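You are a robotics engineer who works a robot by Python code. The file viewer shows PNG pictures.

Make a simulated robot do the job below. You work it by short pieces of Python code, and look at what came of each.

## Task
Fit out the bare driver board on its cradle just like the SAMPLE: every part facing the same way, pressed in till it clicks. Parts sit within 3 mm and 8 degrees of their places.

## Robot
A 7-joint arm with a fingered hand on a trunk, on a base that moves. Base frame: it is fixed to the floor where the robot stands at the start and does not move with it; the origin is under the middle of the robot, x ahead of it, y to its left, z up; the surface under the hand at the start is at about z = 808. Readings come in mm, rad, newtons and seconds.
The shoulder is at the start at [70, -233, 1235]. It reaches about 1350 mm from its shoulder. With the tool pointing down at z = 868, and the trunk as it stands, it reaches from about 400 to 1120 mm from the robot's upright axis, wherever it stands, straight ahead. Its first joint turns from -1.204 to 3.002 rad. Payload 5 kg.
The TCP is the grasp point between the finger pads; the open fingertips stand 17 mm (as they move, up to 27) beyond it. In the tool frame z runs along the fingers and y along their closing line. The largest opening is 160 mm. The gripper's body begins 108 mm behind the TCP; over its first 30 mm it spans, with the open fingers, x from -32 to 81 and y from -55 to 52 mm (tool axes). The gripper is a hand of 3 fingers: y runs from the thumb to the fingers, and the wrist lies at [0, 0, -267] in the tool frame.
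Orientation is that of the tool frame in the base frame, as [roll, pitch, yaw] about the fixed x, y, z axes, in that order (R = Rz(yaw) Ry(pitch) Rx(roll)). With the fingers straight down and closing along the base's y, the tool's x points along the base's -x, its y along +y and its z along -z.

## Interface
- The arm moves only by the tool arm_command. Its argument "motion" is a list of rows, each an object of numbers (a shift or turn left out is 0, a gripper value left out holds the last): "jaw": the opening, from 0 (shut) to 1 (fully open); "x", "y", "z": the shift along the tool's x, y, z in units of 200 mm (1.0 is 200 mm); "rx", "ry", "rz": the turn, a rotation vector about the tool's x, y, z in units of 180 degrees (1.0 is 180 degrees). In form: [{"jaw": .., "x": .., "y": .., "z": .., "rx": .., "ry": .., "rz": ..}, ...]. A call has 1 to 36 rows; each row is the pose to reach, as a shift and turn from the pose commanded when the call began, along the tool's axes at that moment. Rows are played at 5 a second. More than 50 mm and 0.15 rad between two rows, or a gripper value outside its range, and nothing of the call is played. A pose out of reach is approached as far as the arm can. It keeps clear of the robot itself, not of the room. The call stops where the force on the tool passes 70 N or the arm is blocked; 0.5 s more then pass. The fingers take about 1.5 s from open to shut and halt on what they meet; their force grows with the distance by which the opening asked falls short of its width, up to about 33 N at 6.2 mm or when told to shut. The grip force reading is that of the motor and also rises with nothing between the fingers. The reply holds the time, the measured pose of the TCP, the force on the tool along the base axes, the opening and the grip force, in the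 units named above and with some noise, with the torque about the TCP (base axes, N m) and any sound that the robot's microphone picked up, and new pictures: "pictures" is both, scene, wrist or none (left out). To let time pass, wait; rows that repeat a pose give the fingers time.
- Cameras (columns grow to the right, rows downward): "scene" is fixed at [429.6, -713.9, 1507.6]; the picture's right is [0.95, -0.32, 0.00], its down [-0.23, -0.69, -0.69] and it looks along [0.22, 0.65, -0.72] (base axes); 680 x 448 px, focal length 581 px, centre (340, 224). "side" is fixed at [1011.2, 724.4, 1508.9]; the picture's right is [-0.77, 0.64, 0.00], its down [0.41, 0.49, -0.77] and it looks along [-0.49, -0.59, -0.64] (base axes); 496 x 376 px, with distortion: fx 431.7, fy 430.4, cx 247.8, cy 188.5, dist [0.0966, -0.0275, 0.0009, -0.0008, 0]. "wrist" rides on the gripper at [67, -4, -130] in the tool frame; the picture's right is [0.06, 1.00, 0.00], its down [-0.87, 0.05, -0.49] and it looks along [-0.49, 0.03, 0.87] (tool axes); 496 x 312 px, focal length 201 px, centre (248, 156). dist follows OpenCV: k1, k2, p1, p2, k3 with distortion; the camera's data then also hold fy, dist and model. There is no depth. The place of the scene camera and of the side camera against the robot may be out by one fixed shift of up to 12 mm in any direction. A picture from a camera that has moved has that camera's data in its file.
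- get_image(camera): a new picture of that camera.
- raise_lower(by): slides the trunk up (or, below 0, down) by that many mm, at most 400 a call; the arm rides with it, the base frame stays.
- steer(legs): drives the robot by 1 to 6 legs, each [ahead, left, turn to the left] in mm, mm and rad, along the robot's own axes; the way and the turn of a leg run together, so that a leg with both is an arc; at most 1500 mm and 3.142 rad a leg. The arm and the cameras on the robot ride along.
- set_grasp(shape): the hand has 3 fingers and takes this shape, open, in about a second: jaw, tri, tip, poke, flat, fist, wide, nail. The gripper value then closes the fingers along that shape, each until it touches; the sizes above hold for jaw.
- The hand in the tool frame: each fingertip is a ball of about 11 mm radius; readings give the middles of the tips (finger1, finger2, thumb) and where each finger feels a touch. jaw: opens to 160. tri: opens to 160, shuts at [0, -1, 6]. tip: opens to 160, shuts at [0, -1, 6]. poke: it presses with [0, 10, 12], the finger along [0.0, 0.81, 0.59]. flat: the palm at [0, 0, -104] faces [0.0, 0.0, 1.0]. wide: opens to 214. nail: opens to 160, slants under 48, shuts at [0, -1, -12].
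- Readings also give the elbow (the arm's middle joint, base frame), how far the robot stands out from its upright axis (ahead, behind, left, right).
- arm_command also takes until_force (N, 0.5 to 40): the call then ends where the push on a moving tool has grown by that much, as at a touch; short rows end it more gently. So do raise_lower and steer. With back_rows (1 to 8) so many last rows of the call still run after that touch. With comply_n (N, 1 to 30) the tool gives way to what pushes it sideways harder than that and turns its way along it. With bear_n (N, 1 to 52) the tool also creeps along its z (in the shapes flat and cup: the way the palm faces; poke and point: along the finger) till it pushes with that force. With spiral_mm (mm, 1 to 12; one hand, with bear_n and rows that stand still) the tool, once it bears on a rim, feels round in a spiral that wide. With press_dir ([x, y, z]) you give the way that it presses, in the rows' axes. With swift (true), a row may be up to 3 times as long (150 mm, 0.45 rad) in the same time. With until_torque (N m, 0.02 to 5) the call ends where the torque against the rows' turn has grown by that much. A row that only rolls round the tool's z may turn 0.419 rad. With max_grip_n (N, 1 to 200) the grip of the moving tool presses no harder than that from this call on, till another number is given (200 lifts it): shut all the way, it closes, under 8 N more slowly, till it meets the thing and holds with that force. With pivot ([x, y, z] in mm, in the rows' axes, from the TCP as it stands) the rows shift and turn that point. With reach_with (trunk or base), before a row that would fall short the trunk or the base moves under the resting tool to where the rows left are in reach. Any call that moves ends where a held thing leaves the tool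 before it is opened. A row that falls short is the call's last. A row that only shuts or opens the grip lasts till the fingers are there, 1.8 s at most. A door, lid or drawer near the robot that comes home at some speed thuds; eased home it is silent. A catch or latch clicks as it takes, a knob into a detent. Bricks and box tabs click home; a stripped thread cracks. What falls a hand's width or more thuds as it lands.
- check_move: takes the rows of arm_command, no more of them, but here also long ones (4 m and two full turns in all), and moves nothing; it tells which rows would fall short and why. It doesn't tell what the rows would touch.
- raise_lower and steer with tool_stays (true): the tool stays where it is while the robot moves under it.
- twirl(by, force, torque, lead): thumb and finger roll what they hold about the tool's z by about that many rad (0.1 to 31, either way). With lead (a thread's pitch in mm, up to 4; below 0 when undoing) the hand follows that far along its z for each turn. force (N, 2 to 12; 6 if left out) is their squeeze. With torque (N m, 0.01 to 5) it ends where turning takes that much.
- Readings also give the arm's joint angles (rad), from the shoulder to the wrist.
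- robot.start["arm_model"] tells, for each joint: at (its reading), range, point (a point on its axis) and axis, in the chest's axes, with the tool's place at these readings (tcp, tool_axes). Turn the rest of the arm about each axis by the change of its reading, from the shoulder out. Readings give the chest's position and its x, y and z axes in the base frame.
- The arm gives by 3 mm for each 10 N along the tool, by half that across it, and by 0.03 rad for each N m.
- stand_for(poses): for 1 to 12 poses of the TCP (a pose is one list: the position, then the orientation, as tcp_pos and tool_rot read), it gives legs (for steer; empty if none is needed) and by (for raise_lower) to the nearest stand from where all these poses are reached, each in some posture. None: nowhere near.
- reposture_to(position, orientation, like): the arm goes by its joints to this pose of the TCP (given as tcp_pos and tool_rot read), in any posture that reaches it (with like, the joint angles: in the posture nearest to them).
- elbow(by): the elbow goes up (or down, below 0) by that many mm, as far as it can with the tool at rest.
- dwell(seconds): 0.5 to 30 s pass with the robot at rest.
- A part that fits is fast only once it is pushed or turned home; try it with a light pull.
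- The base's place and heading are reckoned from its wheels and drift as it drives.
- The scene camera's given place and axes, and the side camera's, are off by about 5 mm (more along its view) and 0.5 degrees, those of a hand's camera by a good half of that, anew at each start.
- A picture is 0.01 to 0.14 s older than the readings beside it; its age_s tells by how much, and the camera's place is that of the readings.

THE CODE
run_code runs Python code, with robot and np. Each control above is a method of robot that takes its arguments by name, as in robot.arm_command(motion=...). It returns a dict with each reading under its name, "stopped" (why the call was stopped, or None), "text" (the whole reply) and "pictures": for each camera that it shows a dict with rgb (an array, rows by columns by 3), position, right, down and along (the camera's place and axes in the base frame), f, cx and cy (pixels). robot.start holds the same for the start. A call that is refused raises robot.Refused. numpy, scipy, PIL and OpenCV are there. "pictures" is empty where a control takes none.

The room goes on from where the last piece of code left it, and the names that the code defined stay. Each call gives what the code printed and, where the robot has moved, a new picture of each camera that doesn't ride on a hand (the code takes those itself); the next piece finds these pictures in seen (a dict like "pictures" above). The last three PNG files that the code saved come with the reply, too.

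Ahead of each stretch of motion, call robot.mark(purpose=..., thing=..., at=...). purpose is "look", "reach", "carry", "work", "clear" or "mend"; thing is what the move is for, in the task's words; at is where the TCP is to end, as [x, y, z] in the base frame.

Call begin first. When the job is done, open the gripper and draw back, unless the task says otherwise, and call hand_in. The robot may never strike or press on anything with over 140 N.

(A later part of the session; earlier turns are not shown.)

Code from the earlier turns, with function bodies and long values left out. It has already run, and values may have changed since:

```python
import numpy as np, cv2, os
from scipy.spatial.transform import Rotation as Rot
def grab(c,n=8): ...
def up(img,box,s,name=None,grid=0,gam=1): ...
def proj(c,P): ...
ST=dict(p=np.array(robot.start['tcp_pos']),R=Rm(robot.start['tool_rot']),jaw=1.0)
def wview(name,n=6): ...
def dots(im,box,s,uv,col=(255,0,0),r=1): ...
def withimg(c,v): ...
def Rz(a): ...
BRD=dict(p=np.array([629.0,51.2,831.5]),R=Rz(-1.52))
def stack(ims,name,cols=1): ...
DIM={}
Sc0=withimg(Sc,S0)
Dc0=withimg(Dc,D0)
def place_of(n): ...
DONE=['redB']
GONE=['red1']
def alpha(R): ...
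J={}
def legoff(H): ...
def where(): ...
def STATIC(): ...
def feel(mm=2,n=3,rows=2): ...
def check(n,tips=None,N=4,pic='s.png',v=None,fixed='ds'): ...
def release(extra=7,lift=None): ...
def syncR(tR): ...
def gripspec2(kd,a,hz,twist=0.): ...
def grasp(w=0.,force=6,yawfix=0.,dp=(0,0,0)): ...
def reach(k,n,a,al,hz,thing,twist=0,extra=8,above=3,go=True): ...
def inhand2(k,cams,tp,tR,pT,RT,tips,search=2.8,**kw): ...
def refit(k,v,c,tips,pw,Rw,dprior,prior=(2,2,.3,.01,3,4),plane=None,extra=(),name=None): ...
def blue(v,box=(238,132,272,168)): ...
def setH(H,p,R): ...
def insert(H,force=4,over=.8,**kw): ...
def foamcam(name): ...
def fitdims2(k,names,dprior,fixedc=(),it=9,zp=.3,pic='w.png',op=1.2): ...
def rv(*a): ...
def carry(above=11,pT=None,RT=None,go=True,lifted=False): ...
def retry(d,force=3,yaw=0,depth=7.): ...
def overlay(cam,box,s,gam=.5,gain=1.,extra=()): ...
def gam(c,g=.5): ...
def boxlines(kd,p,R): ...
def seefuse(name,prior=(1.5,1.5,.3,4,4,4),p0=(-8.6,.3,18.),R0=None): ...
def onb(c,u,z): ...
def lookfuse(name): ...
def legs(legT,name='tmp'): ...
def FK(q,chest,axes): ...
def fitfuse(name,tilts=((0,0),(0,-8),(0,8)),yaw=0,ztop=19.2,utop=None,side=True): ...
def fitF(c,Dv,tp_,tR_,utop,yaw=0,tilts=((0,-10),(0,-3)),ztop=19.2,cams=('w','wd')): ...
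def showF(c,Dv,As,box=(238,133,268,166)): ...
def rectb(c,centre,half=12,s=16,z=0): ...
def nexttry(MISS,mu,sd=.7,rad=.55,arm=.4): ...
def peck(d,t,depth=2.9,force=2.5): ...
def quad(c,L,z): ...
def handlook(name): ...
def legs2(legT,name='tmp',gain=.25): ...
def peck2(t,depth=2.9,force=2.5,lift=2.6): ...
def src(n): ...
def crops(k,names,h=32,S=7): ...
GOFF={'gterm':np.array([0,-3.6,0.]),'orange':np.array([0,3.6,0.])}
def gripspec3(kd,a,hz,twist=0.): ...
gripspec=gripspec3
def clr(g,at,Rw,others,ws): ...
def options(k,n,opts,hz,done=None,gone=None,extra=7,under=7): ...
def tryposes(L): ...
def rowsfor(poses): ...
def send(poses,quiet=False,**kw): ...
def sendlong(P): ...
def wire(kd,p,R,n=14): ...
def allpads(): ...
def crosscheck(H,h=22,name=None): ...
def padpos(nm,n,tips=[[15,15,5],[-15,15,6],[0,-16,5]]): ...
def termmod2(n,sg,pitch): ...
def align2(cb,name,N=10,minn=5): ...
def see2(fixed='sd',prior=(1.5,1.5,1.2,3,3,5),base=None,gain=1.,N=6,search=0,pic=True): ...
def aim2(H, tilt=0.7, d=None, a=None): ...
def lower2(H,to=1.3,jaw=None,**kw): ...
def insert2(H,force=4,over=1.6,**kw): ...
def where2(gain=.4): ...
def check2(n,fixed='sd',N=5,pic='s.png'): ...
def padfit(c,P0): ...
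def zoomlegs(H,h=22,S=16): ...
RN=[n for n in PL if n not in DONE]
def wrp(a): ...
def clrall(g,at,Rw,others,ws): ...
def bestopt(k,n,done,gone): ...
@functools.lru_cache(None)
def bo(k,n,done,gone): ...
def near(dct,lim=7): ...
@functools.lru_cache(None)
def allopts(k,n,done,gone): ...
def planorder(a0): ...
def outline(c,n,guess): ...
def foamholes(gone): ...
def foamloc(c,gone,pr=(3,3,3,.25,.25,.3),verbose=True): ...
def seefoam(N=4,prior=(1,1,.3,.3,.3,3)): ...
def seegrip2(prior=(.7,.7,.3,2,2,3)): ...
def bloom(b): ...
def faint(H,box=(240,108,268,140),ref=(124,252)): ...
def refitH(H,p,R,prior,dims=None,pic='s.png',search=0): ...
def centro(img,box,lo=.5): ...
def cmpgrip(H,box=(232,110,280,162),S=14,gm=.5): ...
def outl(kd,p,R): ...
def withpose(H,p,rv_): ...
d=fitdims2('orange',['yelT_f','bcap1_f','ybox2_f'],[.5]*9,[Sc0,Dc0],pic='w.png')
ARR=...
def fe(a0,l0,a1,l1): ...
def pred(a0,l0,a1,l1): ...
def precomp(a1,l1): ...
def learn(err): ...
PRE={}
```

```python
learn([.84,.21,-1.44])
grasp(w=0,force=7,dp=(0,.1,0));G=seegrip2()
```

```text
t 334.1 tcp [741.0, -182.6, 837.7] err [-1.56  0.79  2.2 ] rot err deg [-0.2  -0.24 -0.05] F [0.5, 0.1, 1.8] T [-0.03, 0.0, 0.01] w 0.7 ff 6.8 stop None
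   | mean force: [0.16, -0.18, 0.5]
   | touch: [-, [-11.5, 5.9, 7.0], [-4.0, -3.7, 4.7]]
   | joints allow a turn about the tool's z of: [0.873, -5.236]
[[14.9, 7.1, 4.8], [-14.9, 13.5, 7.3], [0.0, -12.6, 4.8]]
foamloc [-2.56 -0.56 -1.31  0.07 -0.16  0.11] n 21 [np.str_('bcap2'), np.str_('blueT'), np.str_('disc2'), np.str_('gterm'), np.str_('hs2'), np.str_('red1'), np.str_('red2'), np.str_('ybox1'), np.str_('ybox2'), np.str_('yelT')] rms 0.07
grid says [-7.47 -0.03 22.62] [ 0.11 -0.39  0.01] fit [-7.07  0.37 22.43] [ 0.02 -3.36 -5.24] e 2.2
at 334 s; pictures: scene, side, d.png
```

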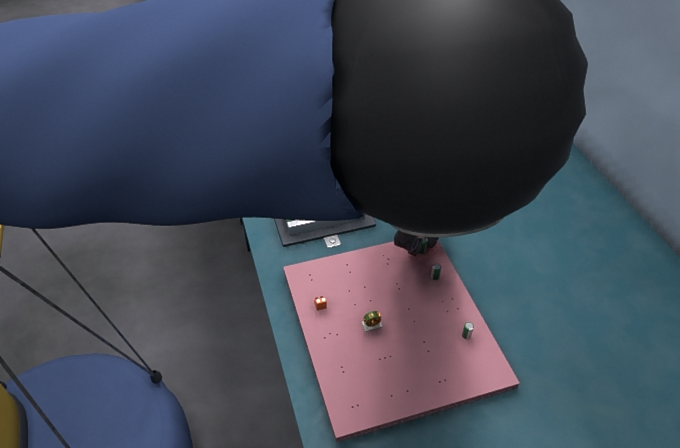

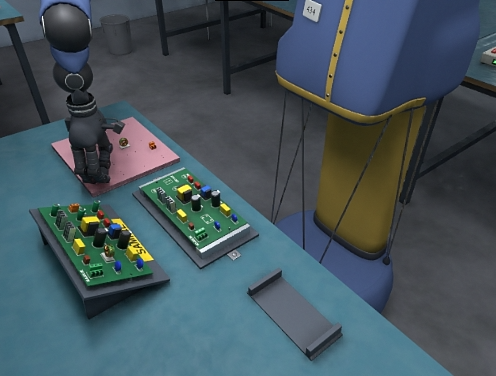

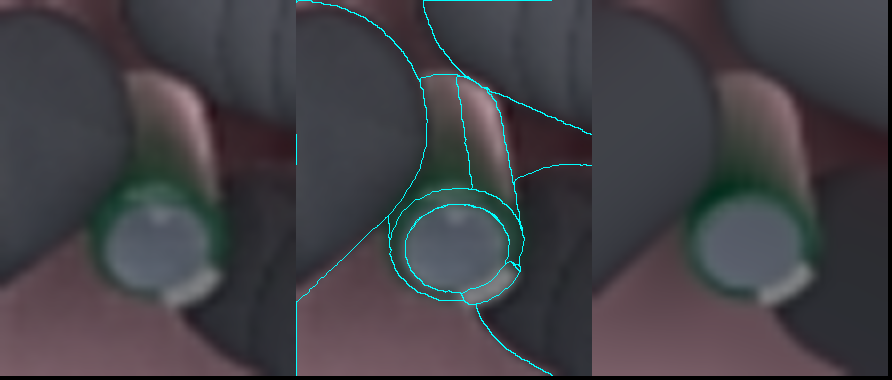

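```python
g=J['g'];RTc=g['RT']@Rot.from_rotvec(np.radians([0,-2.5,-4.])).as_matrix()
precomp(-46,0)
P=carry(above=11.5,pT=[-7.1,.35,22.5],RT=RTc,go=False);print(robot.check_move(motion=rowsfor(P))['text'].split('\n')[0])
carry(above=11.5,pT=[-7.1,.35,22.5],RT=RTc);J['base']=dict(p=G['p'],R=G['R'])
H=see2(prior=(1.5,1.5,.5,4,4,6),search=2.1);cmpgrip(H,box=(232,125,272,170),S=16)
```

```text
precomp [-1.71  0.93 -0.01]
path rows 27 top 902 gap (12.8, 'hsA', 26)
every row is in reach
path rows 27 top 902 gap (12.8, 'hsA', 26)
t 340.0 tcp [636.0, -29.1, 865.6] err [ 2.7  -1.31  0.35] rot err deg [ 0.29 -0.14 -0.37] F [-0.1, -0.2, 0.2] T [0.0, -0.02, 0.01] w 0.1 ff 7.3 stop None
   | touch: [-, [-11.7, 6.8, 6.9], [-2.6, -4.1, 6.3]]
   | joints allow a turn about the tool's z of: [3.665, -2.269]
[[14.9, 6.4, 4.6], [-15.3, 14.1, 7.5], [0.3, -11.5, 5.8]]
2 0.02 0.11] n 2802 ncc 0.91 tool [635.22 -29.78 864.87] err [ 1.92 -2.   -0.39]
scene aligned by [1.04 0.03 0.33] 2; side aligned by [ 0.96 -0.05 -0.5 ] 2; 
part in tool [-8.22 -0.01 22.46] [  2.35  -2.13 -10.57] sd [0.08 0.06 0.11 0.31 0.45 1.07] e 2.8 
  LEGS off [ 1.55 -0.7   4.63] turn [ 2.08  0.14 -6.85]
at 340 s; pictures: scene, side, s.png, t.png
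```

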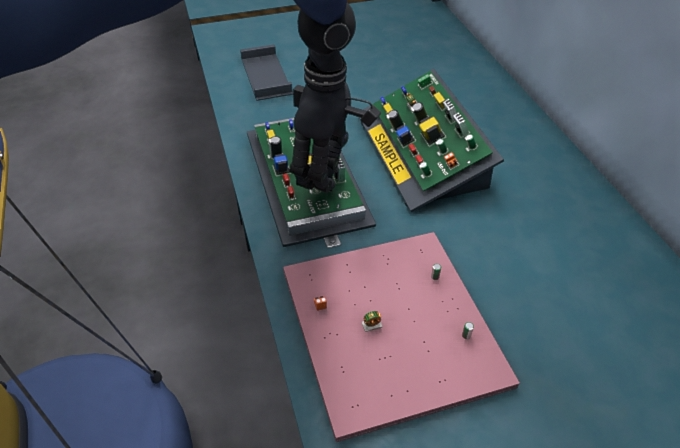

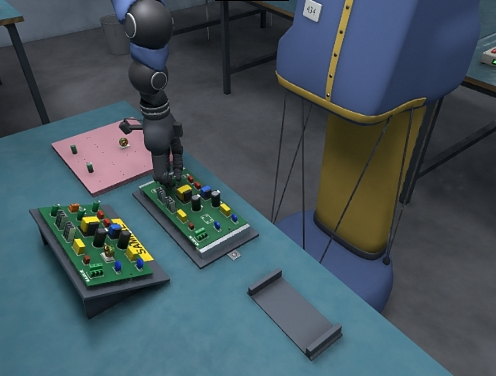

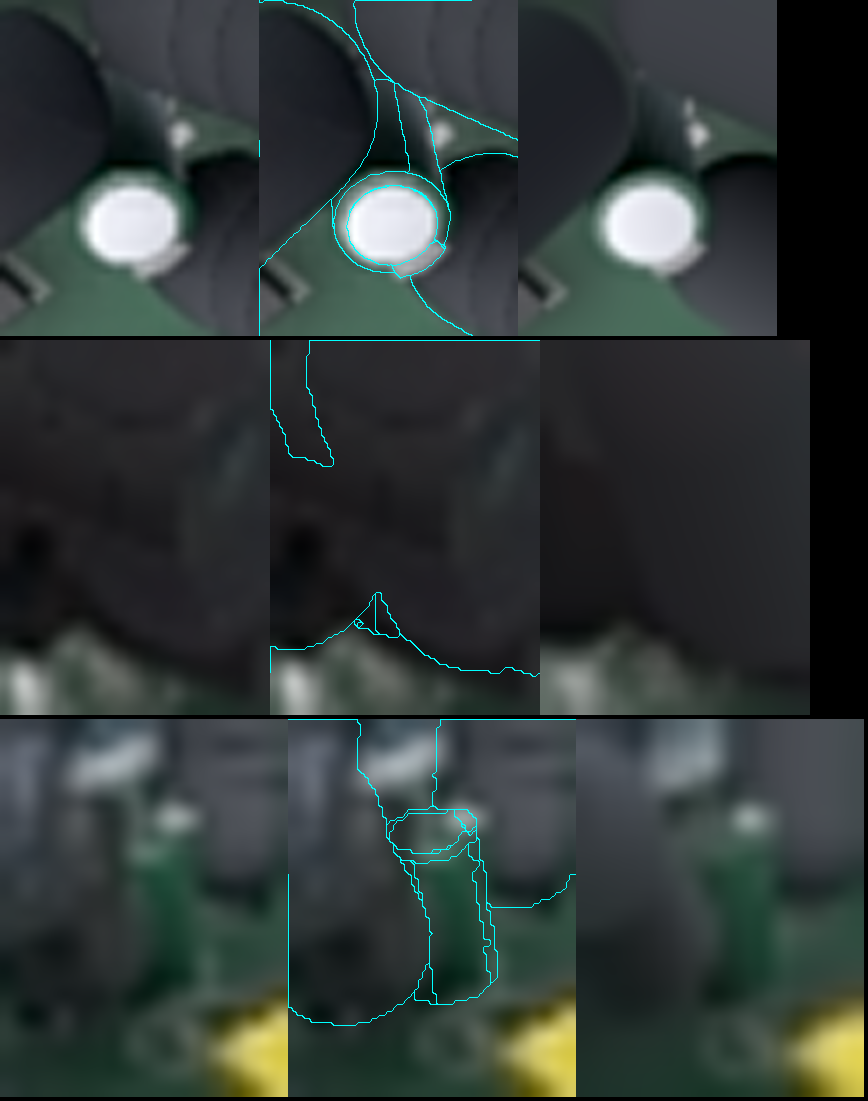

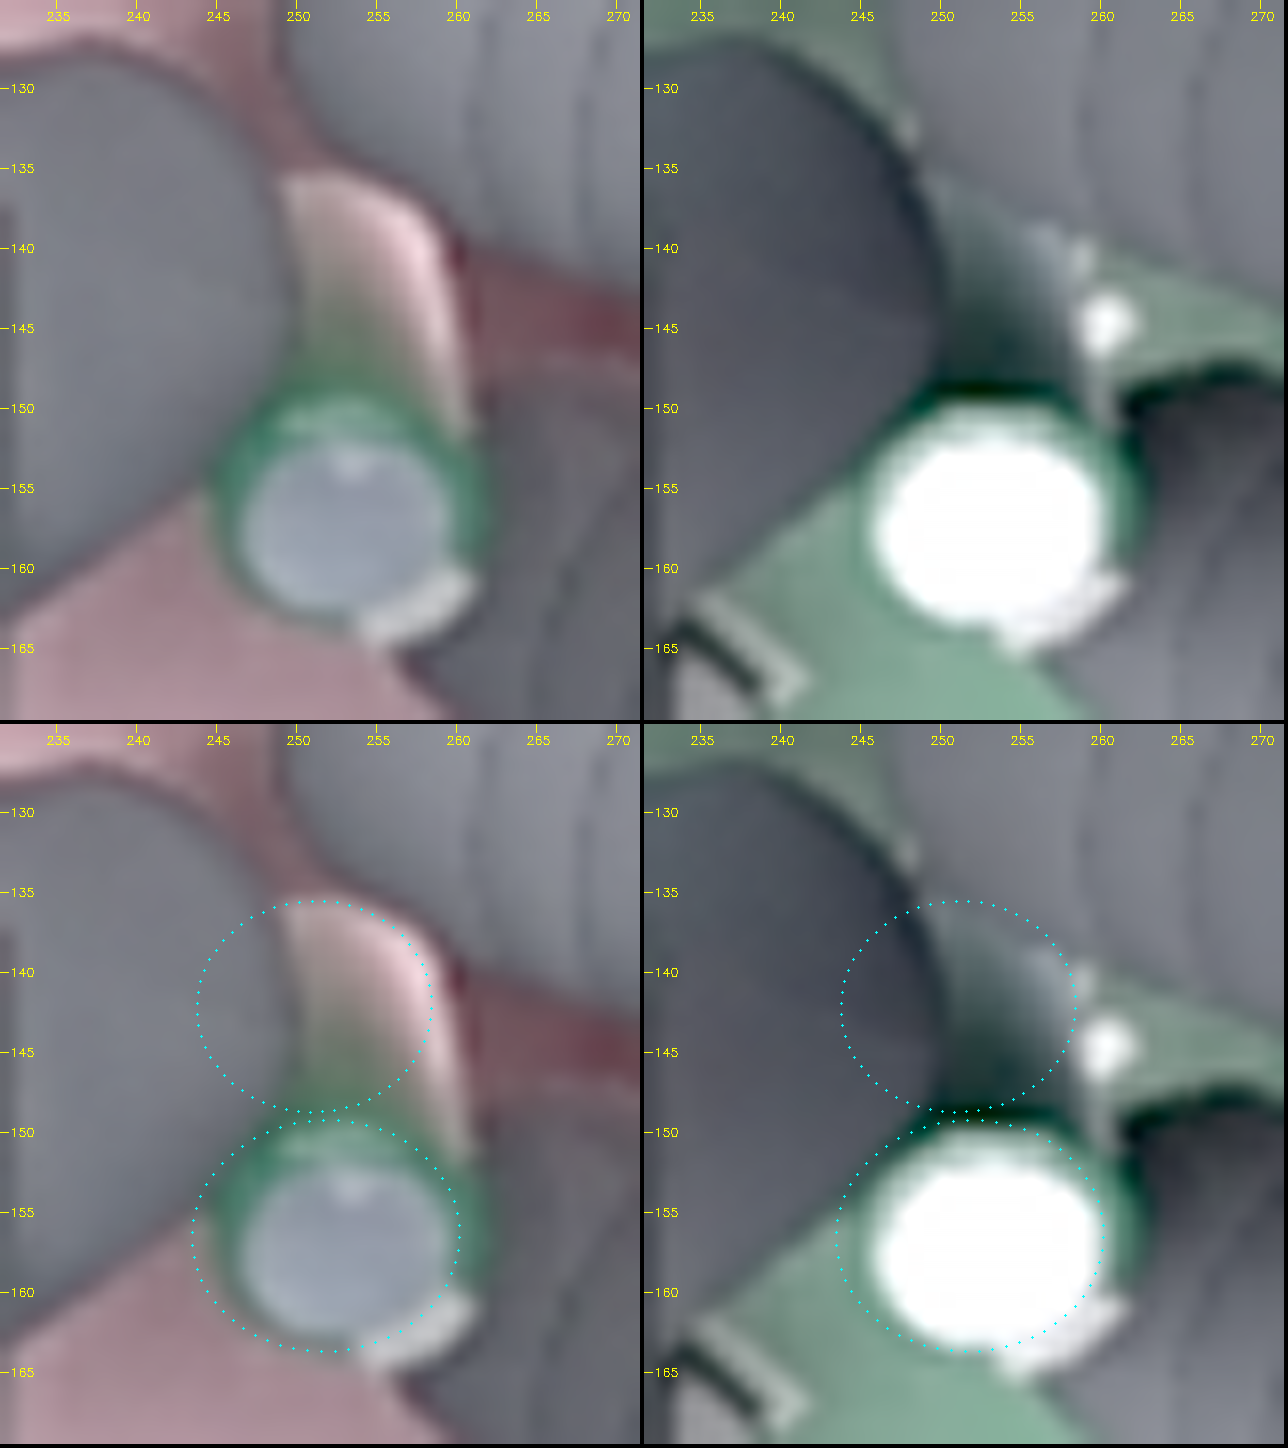

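```python
learn([1.92,-2.,-.39])
lower2(H,to=1.5,tilt=.5);H1=H;H=see2(gain=.6,prior=(1,1,.2,3,3,4));crosscheck(H,h=14)
```

```text
t 340.9 tcp [632.6, -25.8, 862.6] err [-1.71  1.9   0.76] rot err deg [-0.12 -0.37 -0.16] F [0.0, 0.5, -0.1] T [-0.03, -0.01, 0.0] w 0.1 ff 7.0 stop None
   | touch: [-, [-11.8, 6.8, 6.9], [-4.5, -3.8, 6.5]]
   | joints allow a turn about the tool's z of: [3.84, -2.269]
[[14.9, 6.4, 4.6], [-15.3, 14.1, 7.5], [0.3, -11.5, 5.8]]
2 0.02 0.1 ] n 3495 ncc 0.94 tool [633.14 -27.84 861.66] err [-1.17 -0.14 -0.18]
scene aligned by [1.1  0.02 0.33] 2; side aligned by [ 1.02 -0.1  -0.48] 2; 
part in tool [-8.4   0.17 22.29] [  2.54  -1.33 -10.69] sd [0.11 0.06 0.12 0.48 0.63 1.04] e 2.6 
  LEGS off [-1.48 -0.33  1.48] turn [0.9  0.87 0.05]
at 341 s; pictures: scene, side, s.png
```

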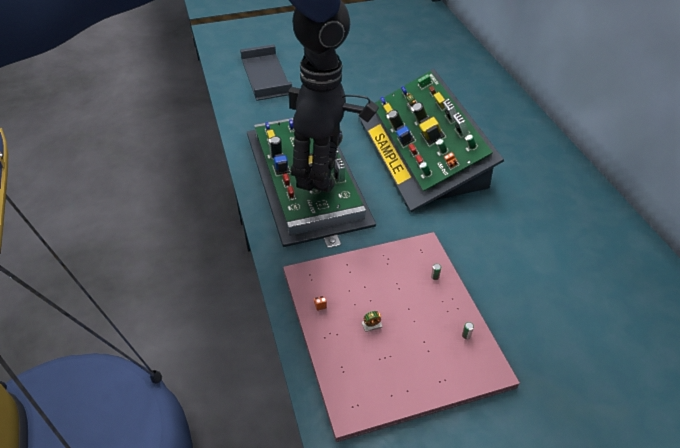

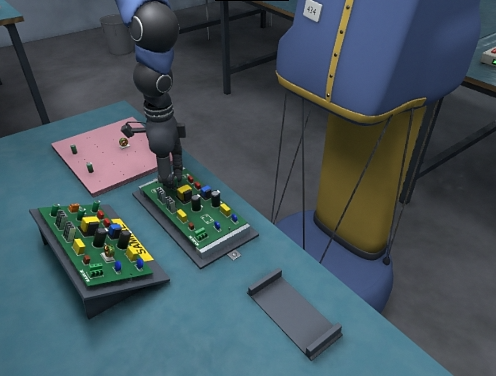

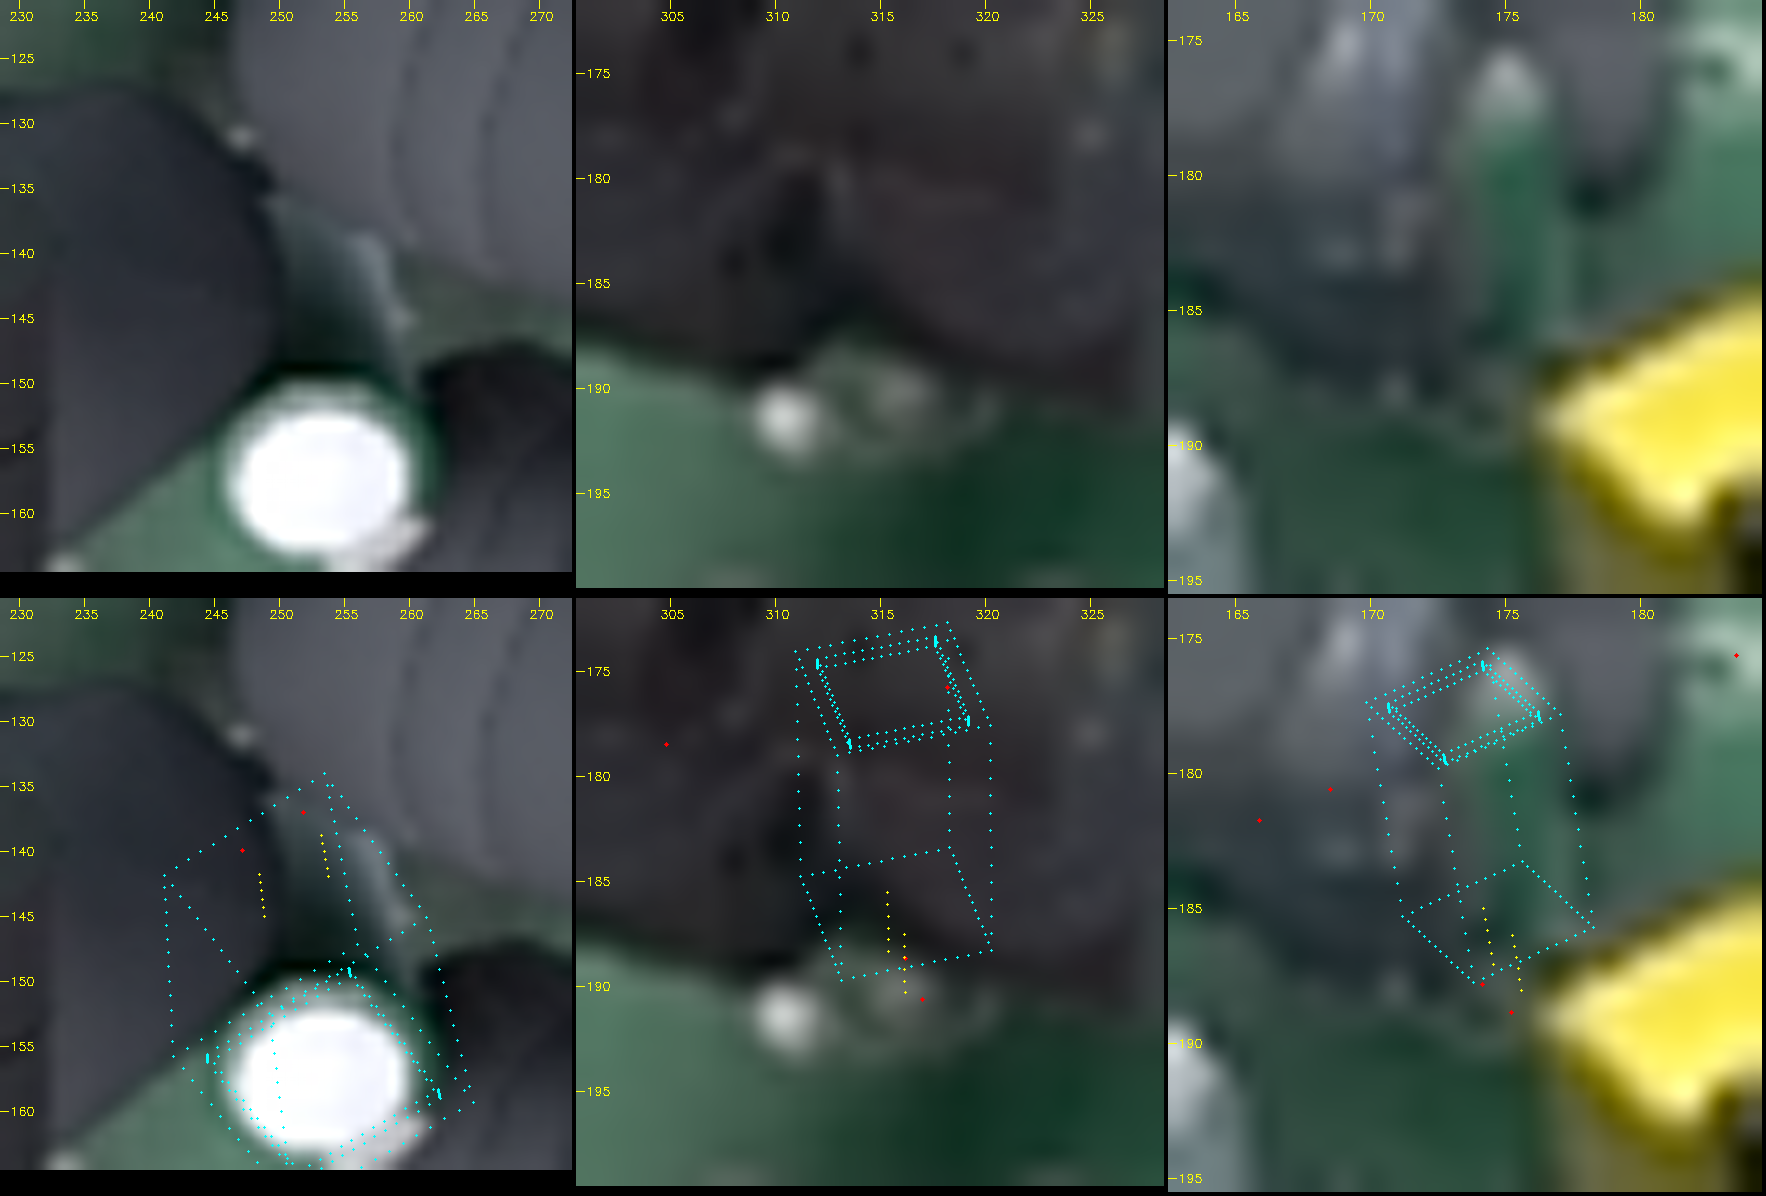

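```python
v=wview('tmp',24);box=(242,126,266,152);S=26
def stretch(a,box,lo=2,hi=99):
    s=a[box[1]:box[3],box[0]:box[2]];l,h=np.percentile(s,lo),np.percentile(s,hi);return np.clip((a-l)/(h-l),0,1)*255
ims=[]
for a,A in ((J['vg']['rgbf'],G),(H1['c']['rgbf'],H1),(v['rgbf'],H)):
    im=up(stretch(a,(242,126,266,148)),box,S,None,2,.8);i2=im.copy();dots(i2,box,S,proj(A['c'],outl('gcap',A['tp']+A['tR']@A['p'],A['tR']@A['R'])),(0,255,255),2)
    if A is not G:dots(i2,box,S,proj(A['c'],allpads()),(255,0,0),3)
    ims+=[im,i2]
stack(ims[0::2]+ims[1::2],'t.png',3);stack([q.pic() for q in H['V']],'s.png')
```

```text
at 341 s; pictures: t.png, s.png
```

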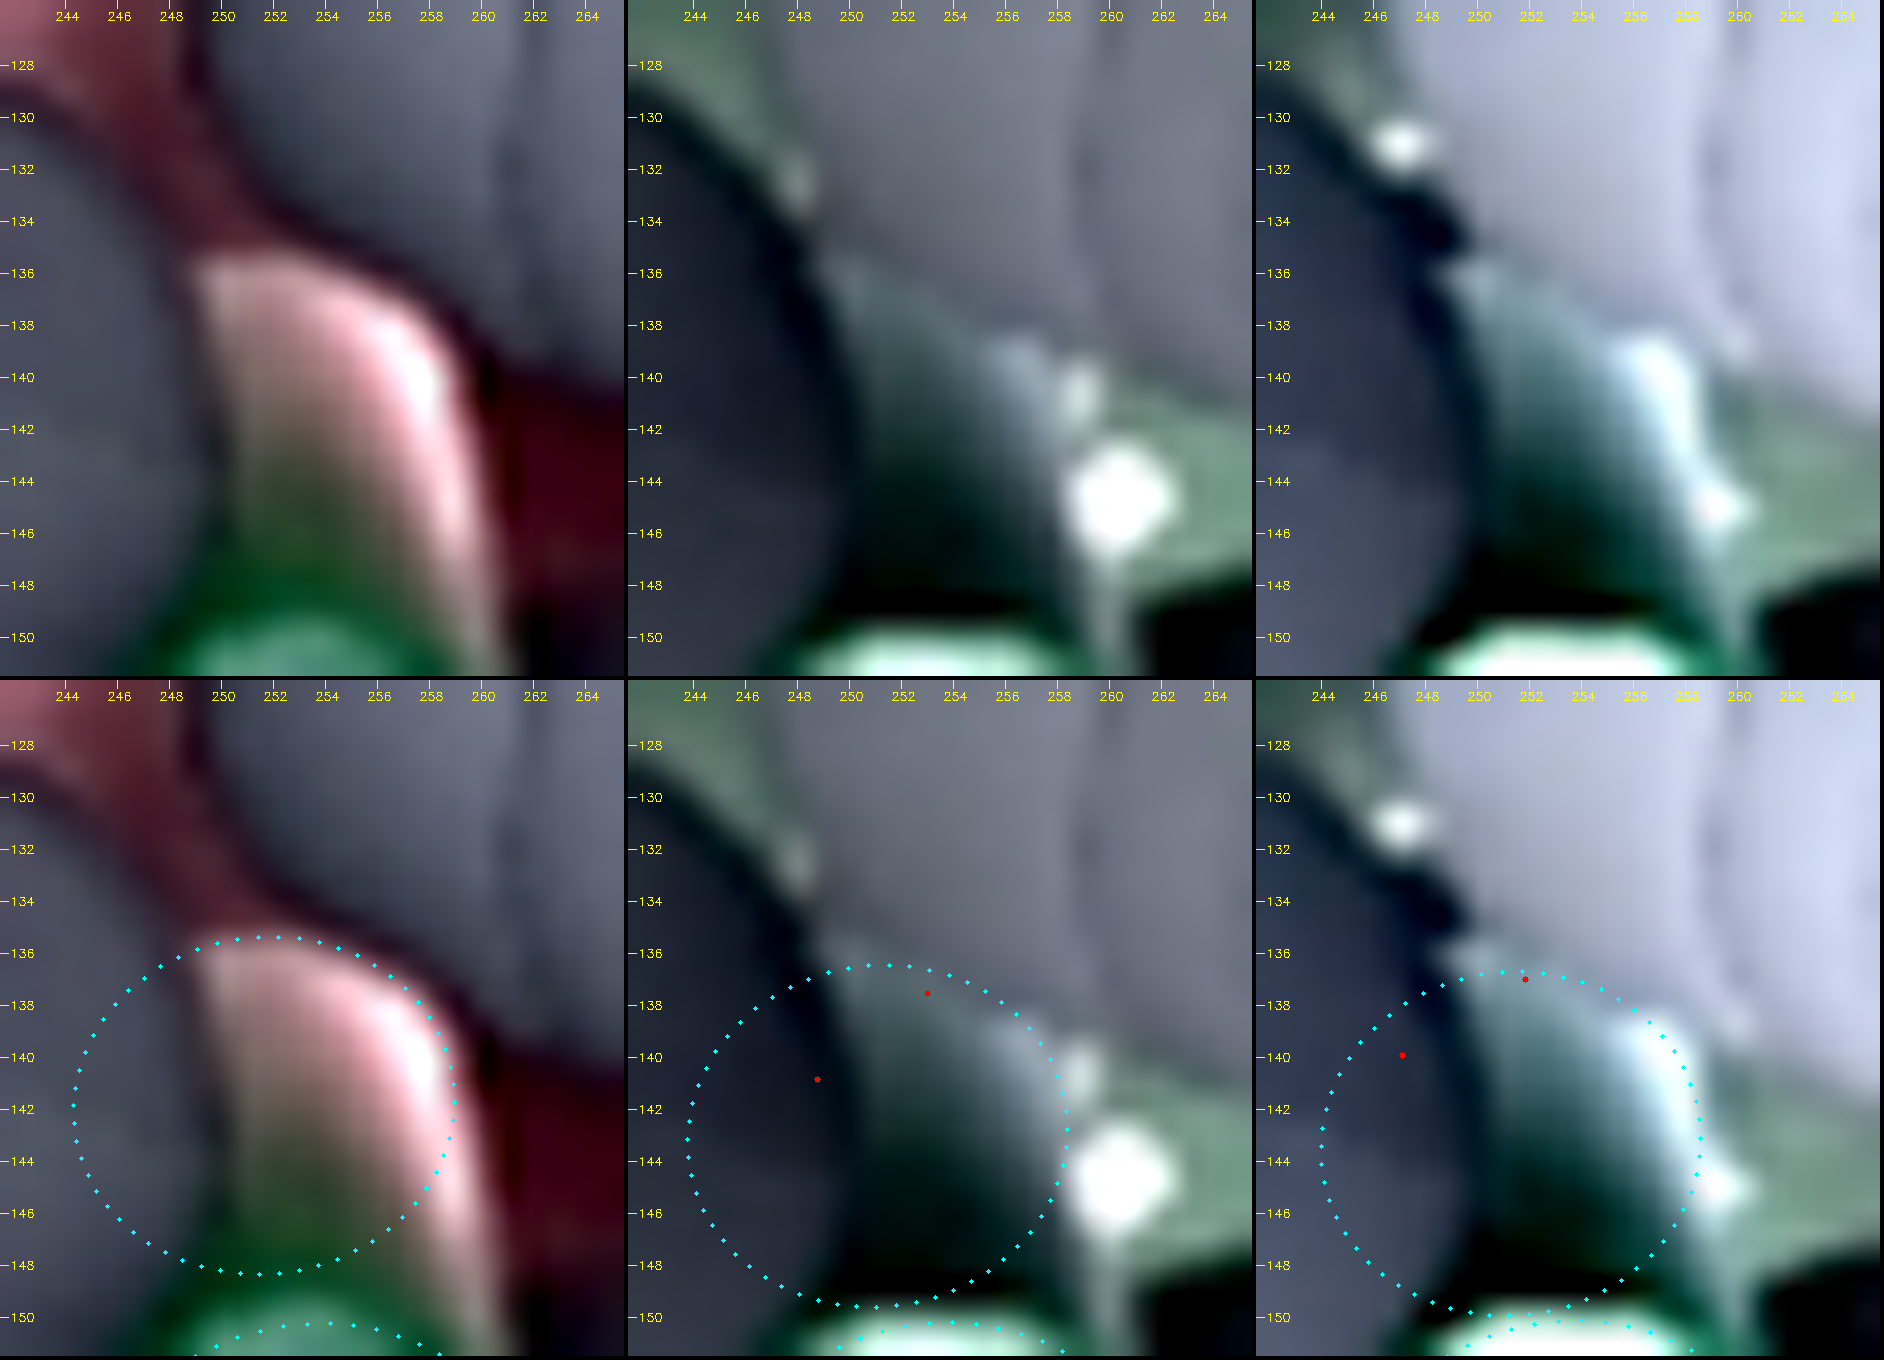

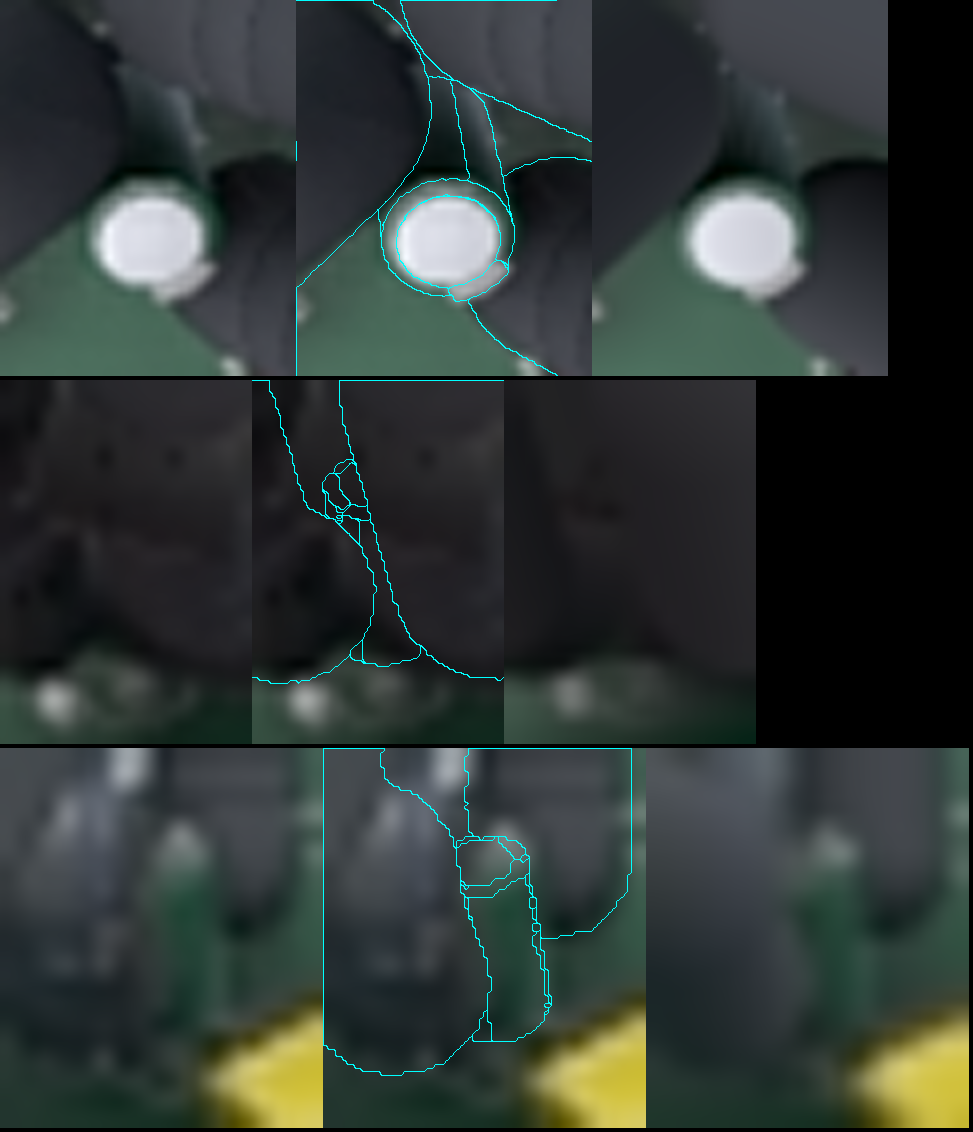

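```python
r=insert2(H,force=3,tilt=0,over=1.8,d=(-1.4,-.4,1.5)); s=where2()
```

```text
t 342.3 tcp [633.6, -25.7, 861.1] err [-0.95  1.78  9.24] rot err deg [-0.01 -0.23 -0.11] F [-1.3, 0.3, 1.6] T [0.0, 0.0, 0.01] w 0.2 ff 7.6 stop stopped in row 4: the force on the tool changed by as much as was asked; the commanded pose now lies on the row's line, as far along as the tool got
   | touch: [-, [-11.6, 6.4, 7.0], [-4.2, -3.5, 5.7]]
   | joints allow a turn about the tool's z of: [3.84, -2.269]
   | stopped in row 4: the force on the tool changed by as much as was asked; the commanded pose now lies on the row's line, as far along as the tool got
[[14.9, 6.4, 4.6], [-15.1, 14.2, 7.5], [0.3, -11.5, 5.8]]
tool [634.24 -27.37 860.43] err [-0.31  0.11  8.57] seat off [-0.33  0.15  6.77] legs [-0.44  0.27  0.28]
at 342 s; pictures: scene, side
```

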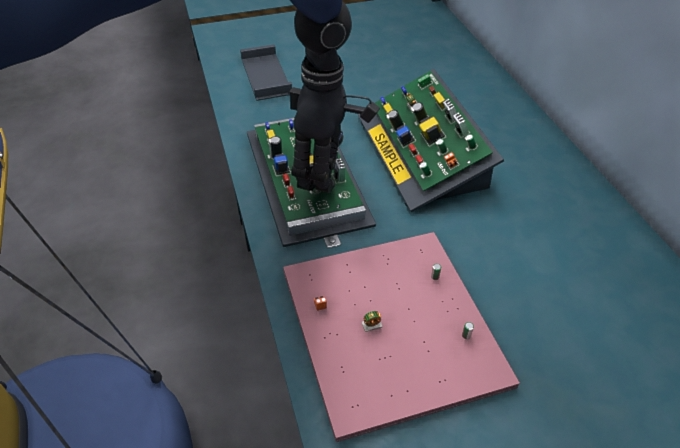

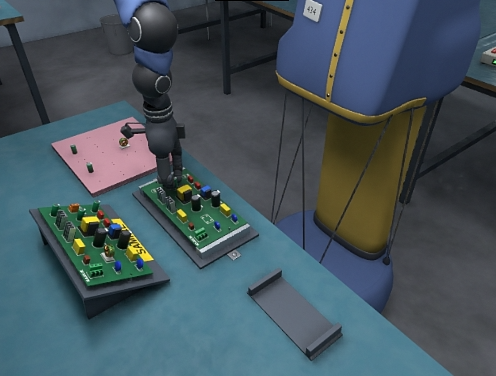

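```python
Hm=J['H'];H=see2(gain=0,prior=(1,1,.3,3,3,4),N=16);v=H['c']
im=up(stretch(v['rgbf'],(242,126,266,148)),box,S,None,2,.8);i2=im.copy();dots(i2,box,S,proj(H['c'],outl('gcap',H['pw'],H['Rw'])),(0,255,255),2);dots(i2,box,S,proj(H['c'],allpads()),(255,0,0),3)
ims=[im,i2]
for c,hh in zip(H['cs'][1:],(10,9)):
    u=proj(c,H['pw']+[0,0,4])[0].astype(int);bx=(u[0]-hh,u[1]-hh,u[0]+hh,u[1]+hh);SS=int(310/hh);cc=withimg(c,grab('scene' if hh==10 else 'side',30));im=up(stretch(cc['rgbf'],bx,1,85),bx,SS,None,2,.9);i2=im.copy()
    dots(i2,bx,SS,proj(c,outl('gcap',H['pw'],H['Rw'])),(0,255,255),2);dots(i2,bx,SS,proj(c,allpads()),(255,0,0),3);ims+=[im,i2]
stack(ims[0::2]+ims[1::2],'t.png',3)
```

```text
2 0.02 0.1 ] n 3352 ncc 0.95 tool [634.24 -27.38 860.42] err [-0.19  0.06 -0.01]
scene aligned by [1.09 0.04 0.35] 2; side aligned by [ 1.01 -0.13 -0.44] 2; 
part in tool [-8.41  0.22 21.91] [  2.53  -0.91 -13.55] sd [0.07 0.07 0.1  0.5  0.51 0.96] e 2.6 
  LEGS off [-0.51  0.24  0.65] turn [ 0.98  1.36 -2.98]
at 342 s; pictures: s.png, t.png
```

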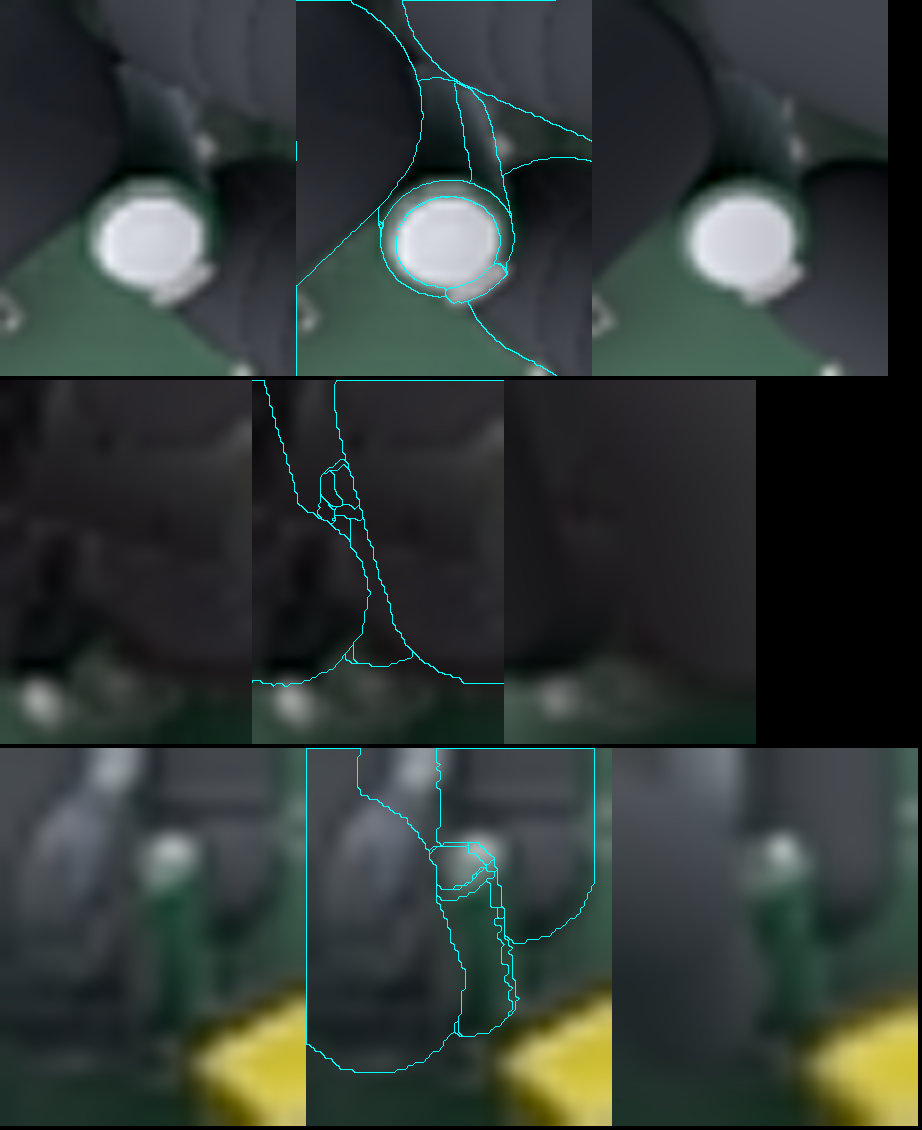

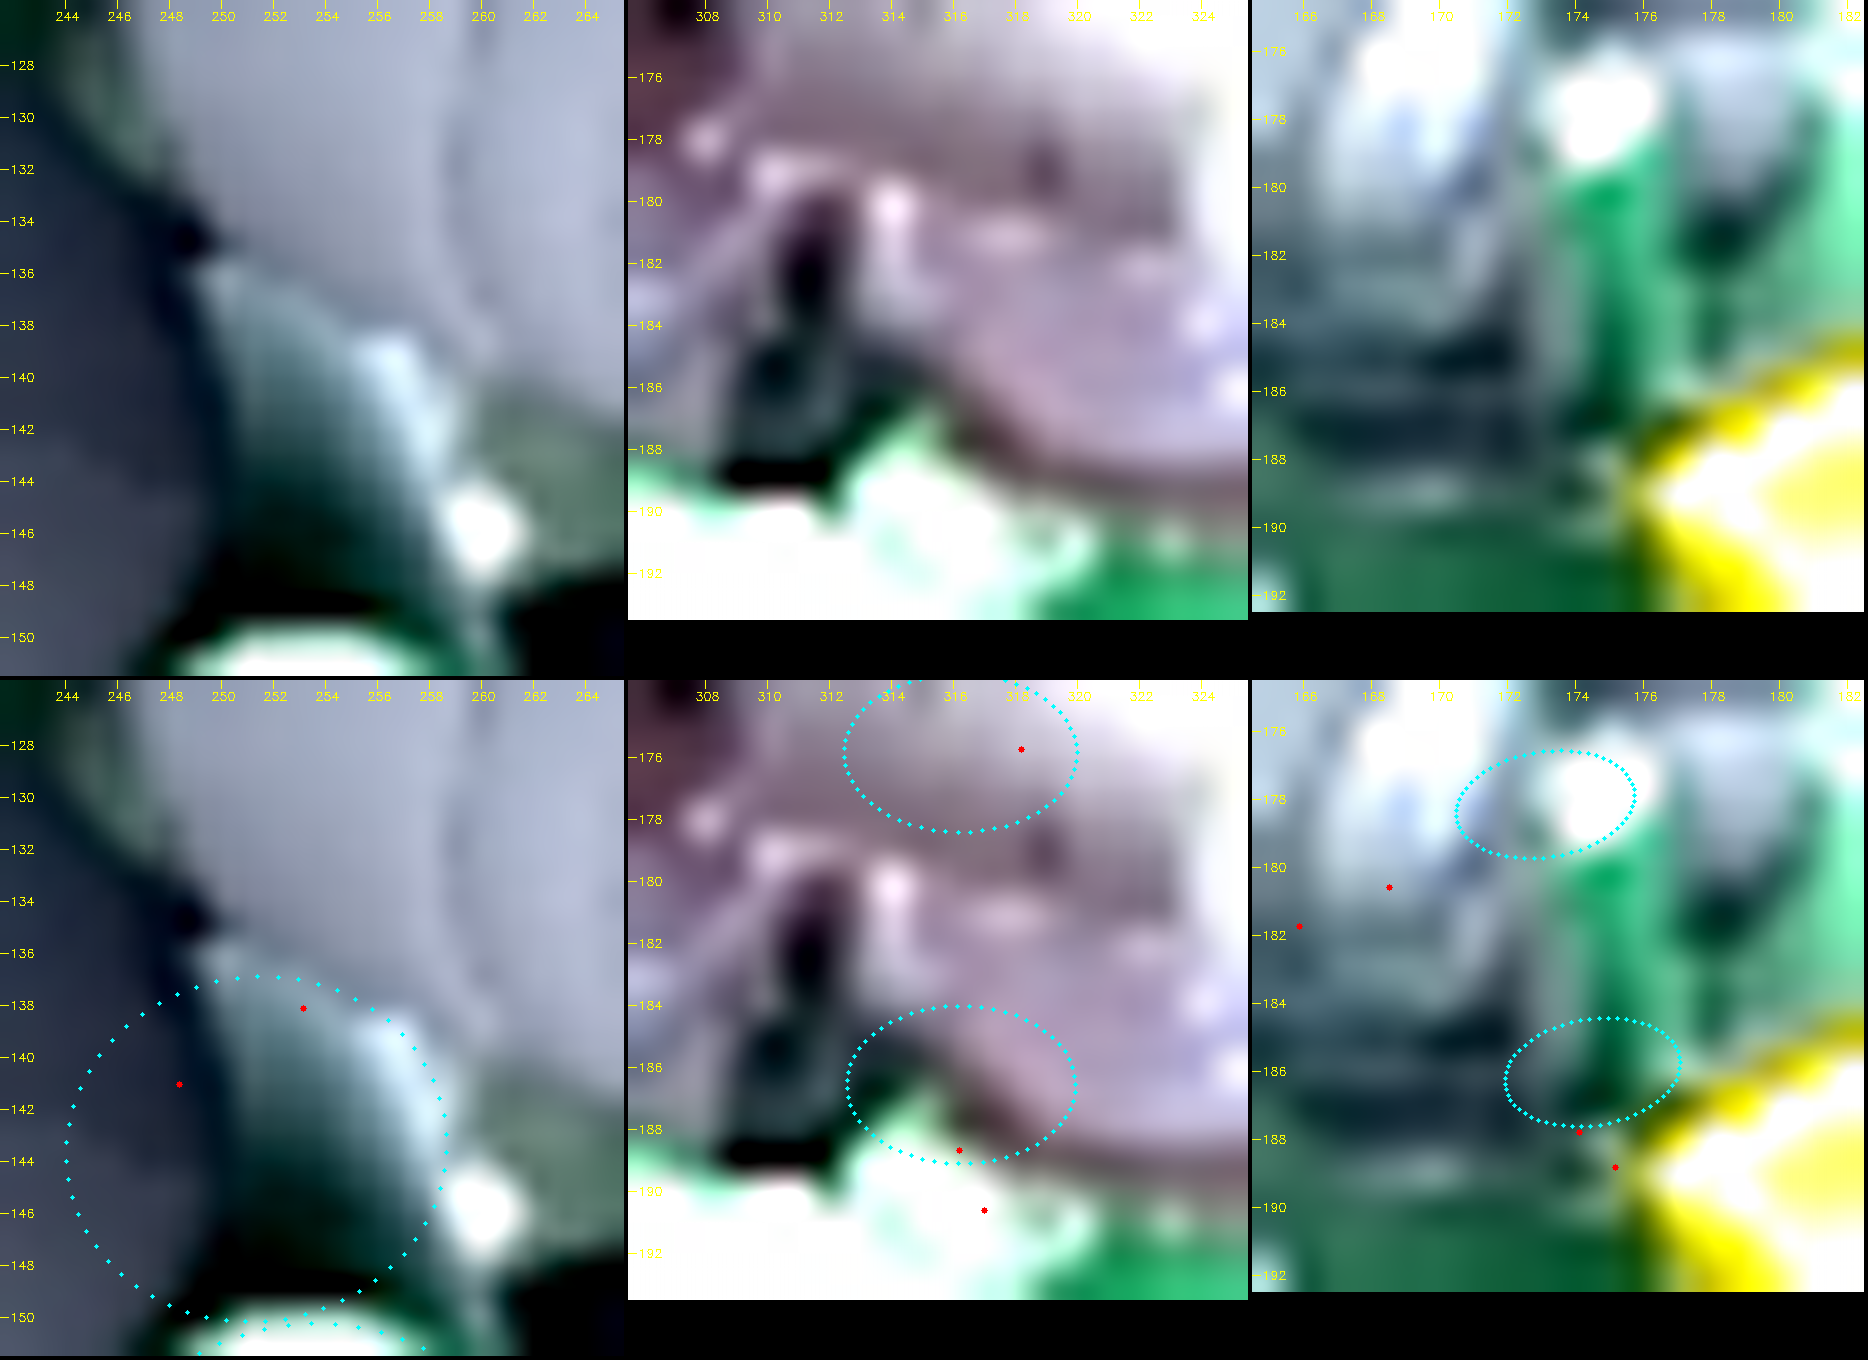

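```python
def capfrom(H,base,top,yaw):
    base=np.array(base,float);z=(np.array(top)-base);z/=np.linalg.norm(z);R0=J['g']['RT']@Rz(yaw);ax=np.cross(R0[:,2],z);R=Rot.from_rotvec(ax).as_matrix()@R0
    A=dict(H);A.update(p=base,R=R,pw=H['tp']+H['tR']@base,Rw=H['tR']@R);print('legs',legoff(A),'legs in tool',base-6.5*z);return A
topG=G['p']+24.4*G['R'][:,2];topH=H['p']+24.4*H['R'][:,2];print(topG,topH,H['p']-6.5*H['R'][:,2])
print(centro(J['vg']['rgbf'],(244,150,260,163)),centro(H['c']['rgbf'],(244,150,260,163)))
for b in ([-7.15,-.35,22.4],[-7.15,0,22.4],[-7.6,-.2,22.4]):A=capfrom(H,b,topG,-11)
A=capfrom(H,[-7.15,-.3,22.4],topG,-11)
box2=(240,128,266,168);im=up(v['rgbf']*1.5,box2,22,None,2,.6);i2=im.copy();dots(i2,box2,22,proj(H['c'],outl('gcap',A['pw'],A['Rw'])),(0,255,255),2)
i3=up(J['vg']['rgbf']*2,box2,22,None,2,.6);dots(i3,box2,22,proj(G['c'],outl('gcap',G['tp']+G['tR']@G['p'],G['tR']@G['R'])),(0,255,255),2)
stack([im,i2,i3],'t.png',3)
```

```text
[-8.07  1.4  -1.93] [-7.99  1.29 -2.47] [-8.52 -0.06 28.4 ]
[252.62 160.24   3.56] [253.24 157.69   5.9 ]
legs (array([ 1.21, -0.15,  0.12]), array([ 0.4 , -2.14, -0.37])) legs in tool [-6.9  -0.82 28.88]
legs (array([ 0.94, -0.5 ,  0.13]), array([-0.25, -1.65, -0.36])) legs in tool [-6.9  -0.37 28.88]
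legs (array([0.65, 0.04, 0.12]), array([ 0.76, -1.09, -0.39])) legs in tool [-7.47 -0.63 28.88]
legs (array([ 1.18, -0.2 ,  0.12]), array([ 0.31, -2.07, -0.37])) legs in tool [-6.9  -0.75 28.88]
at 342 s; pictures: t.png
```

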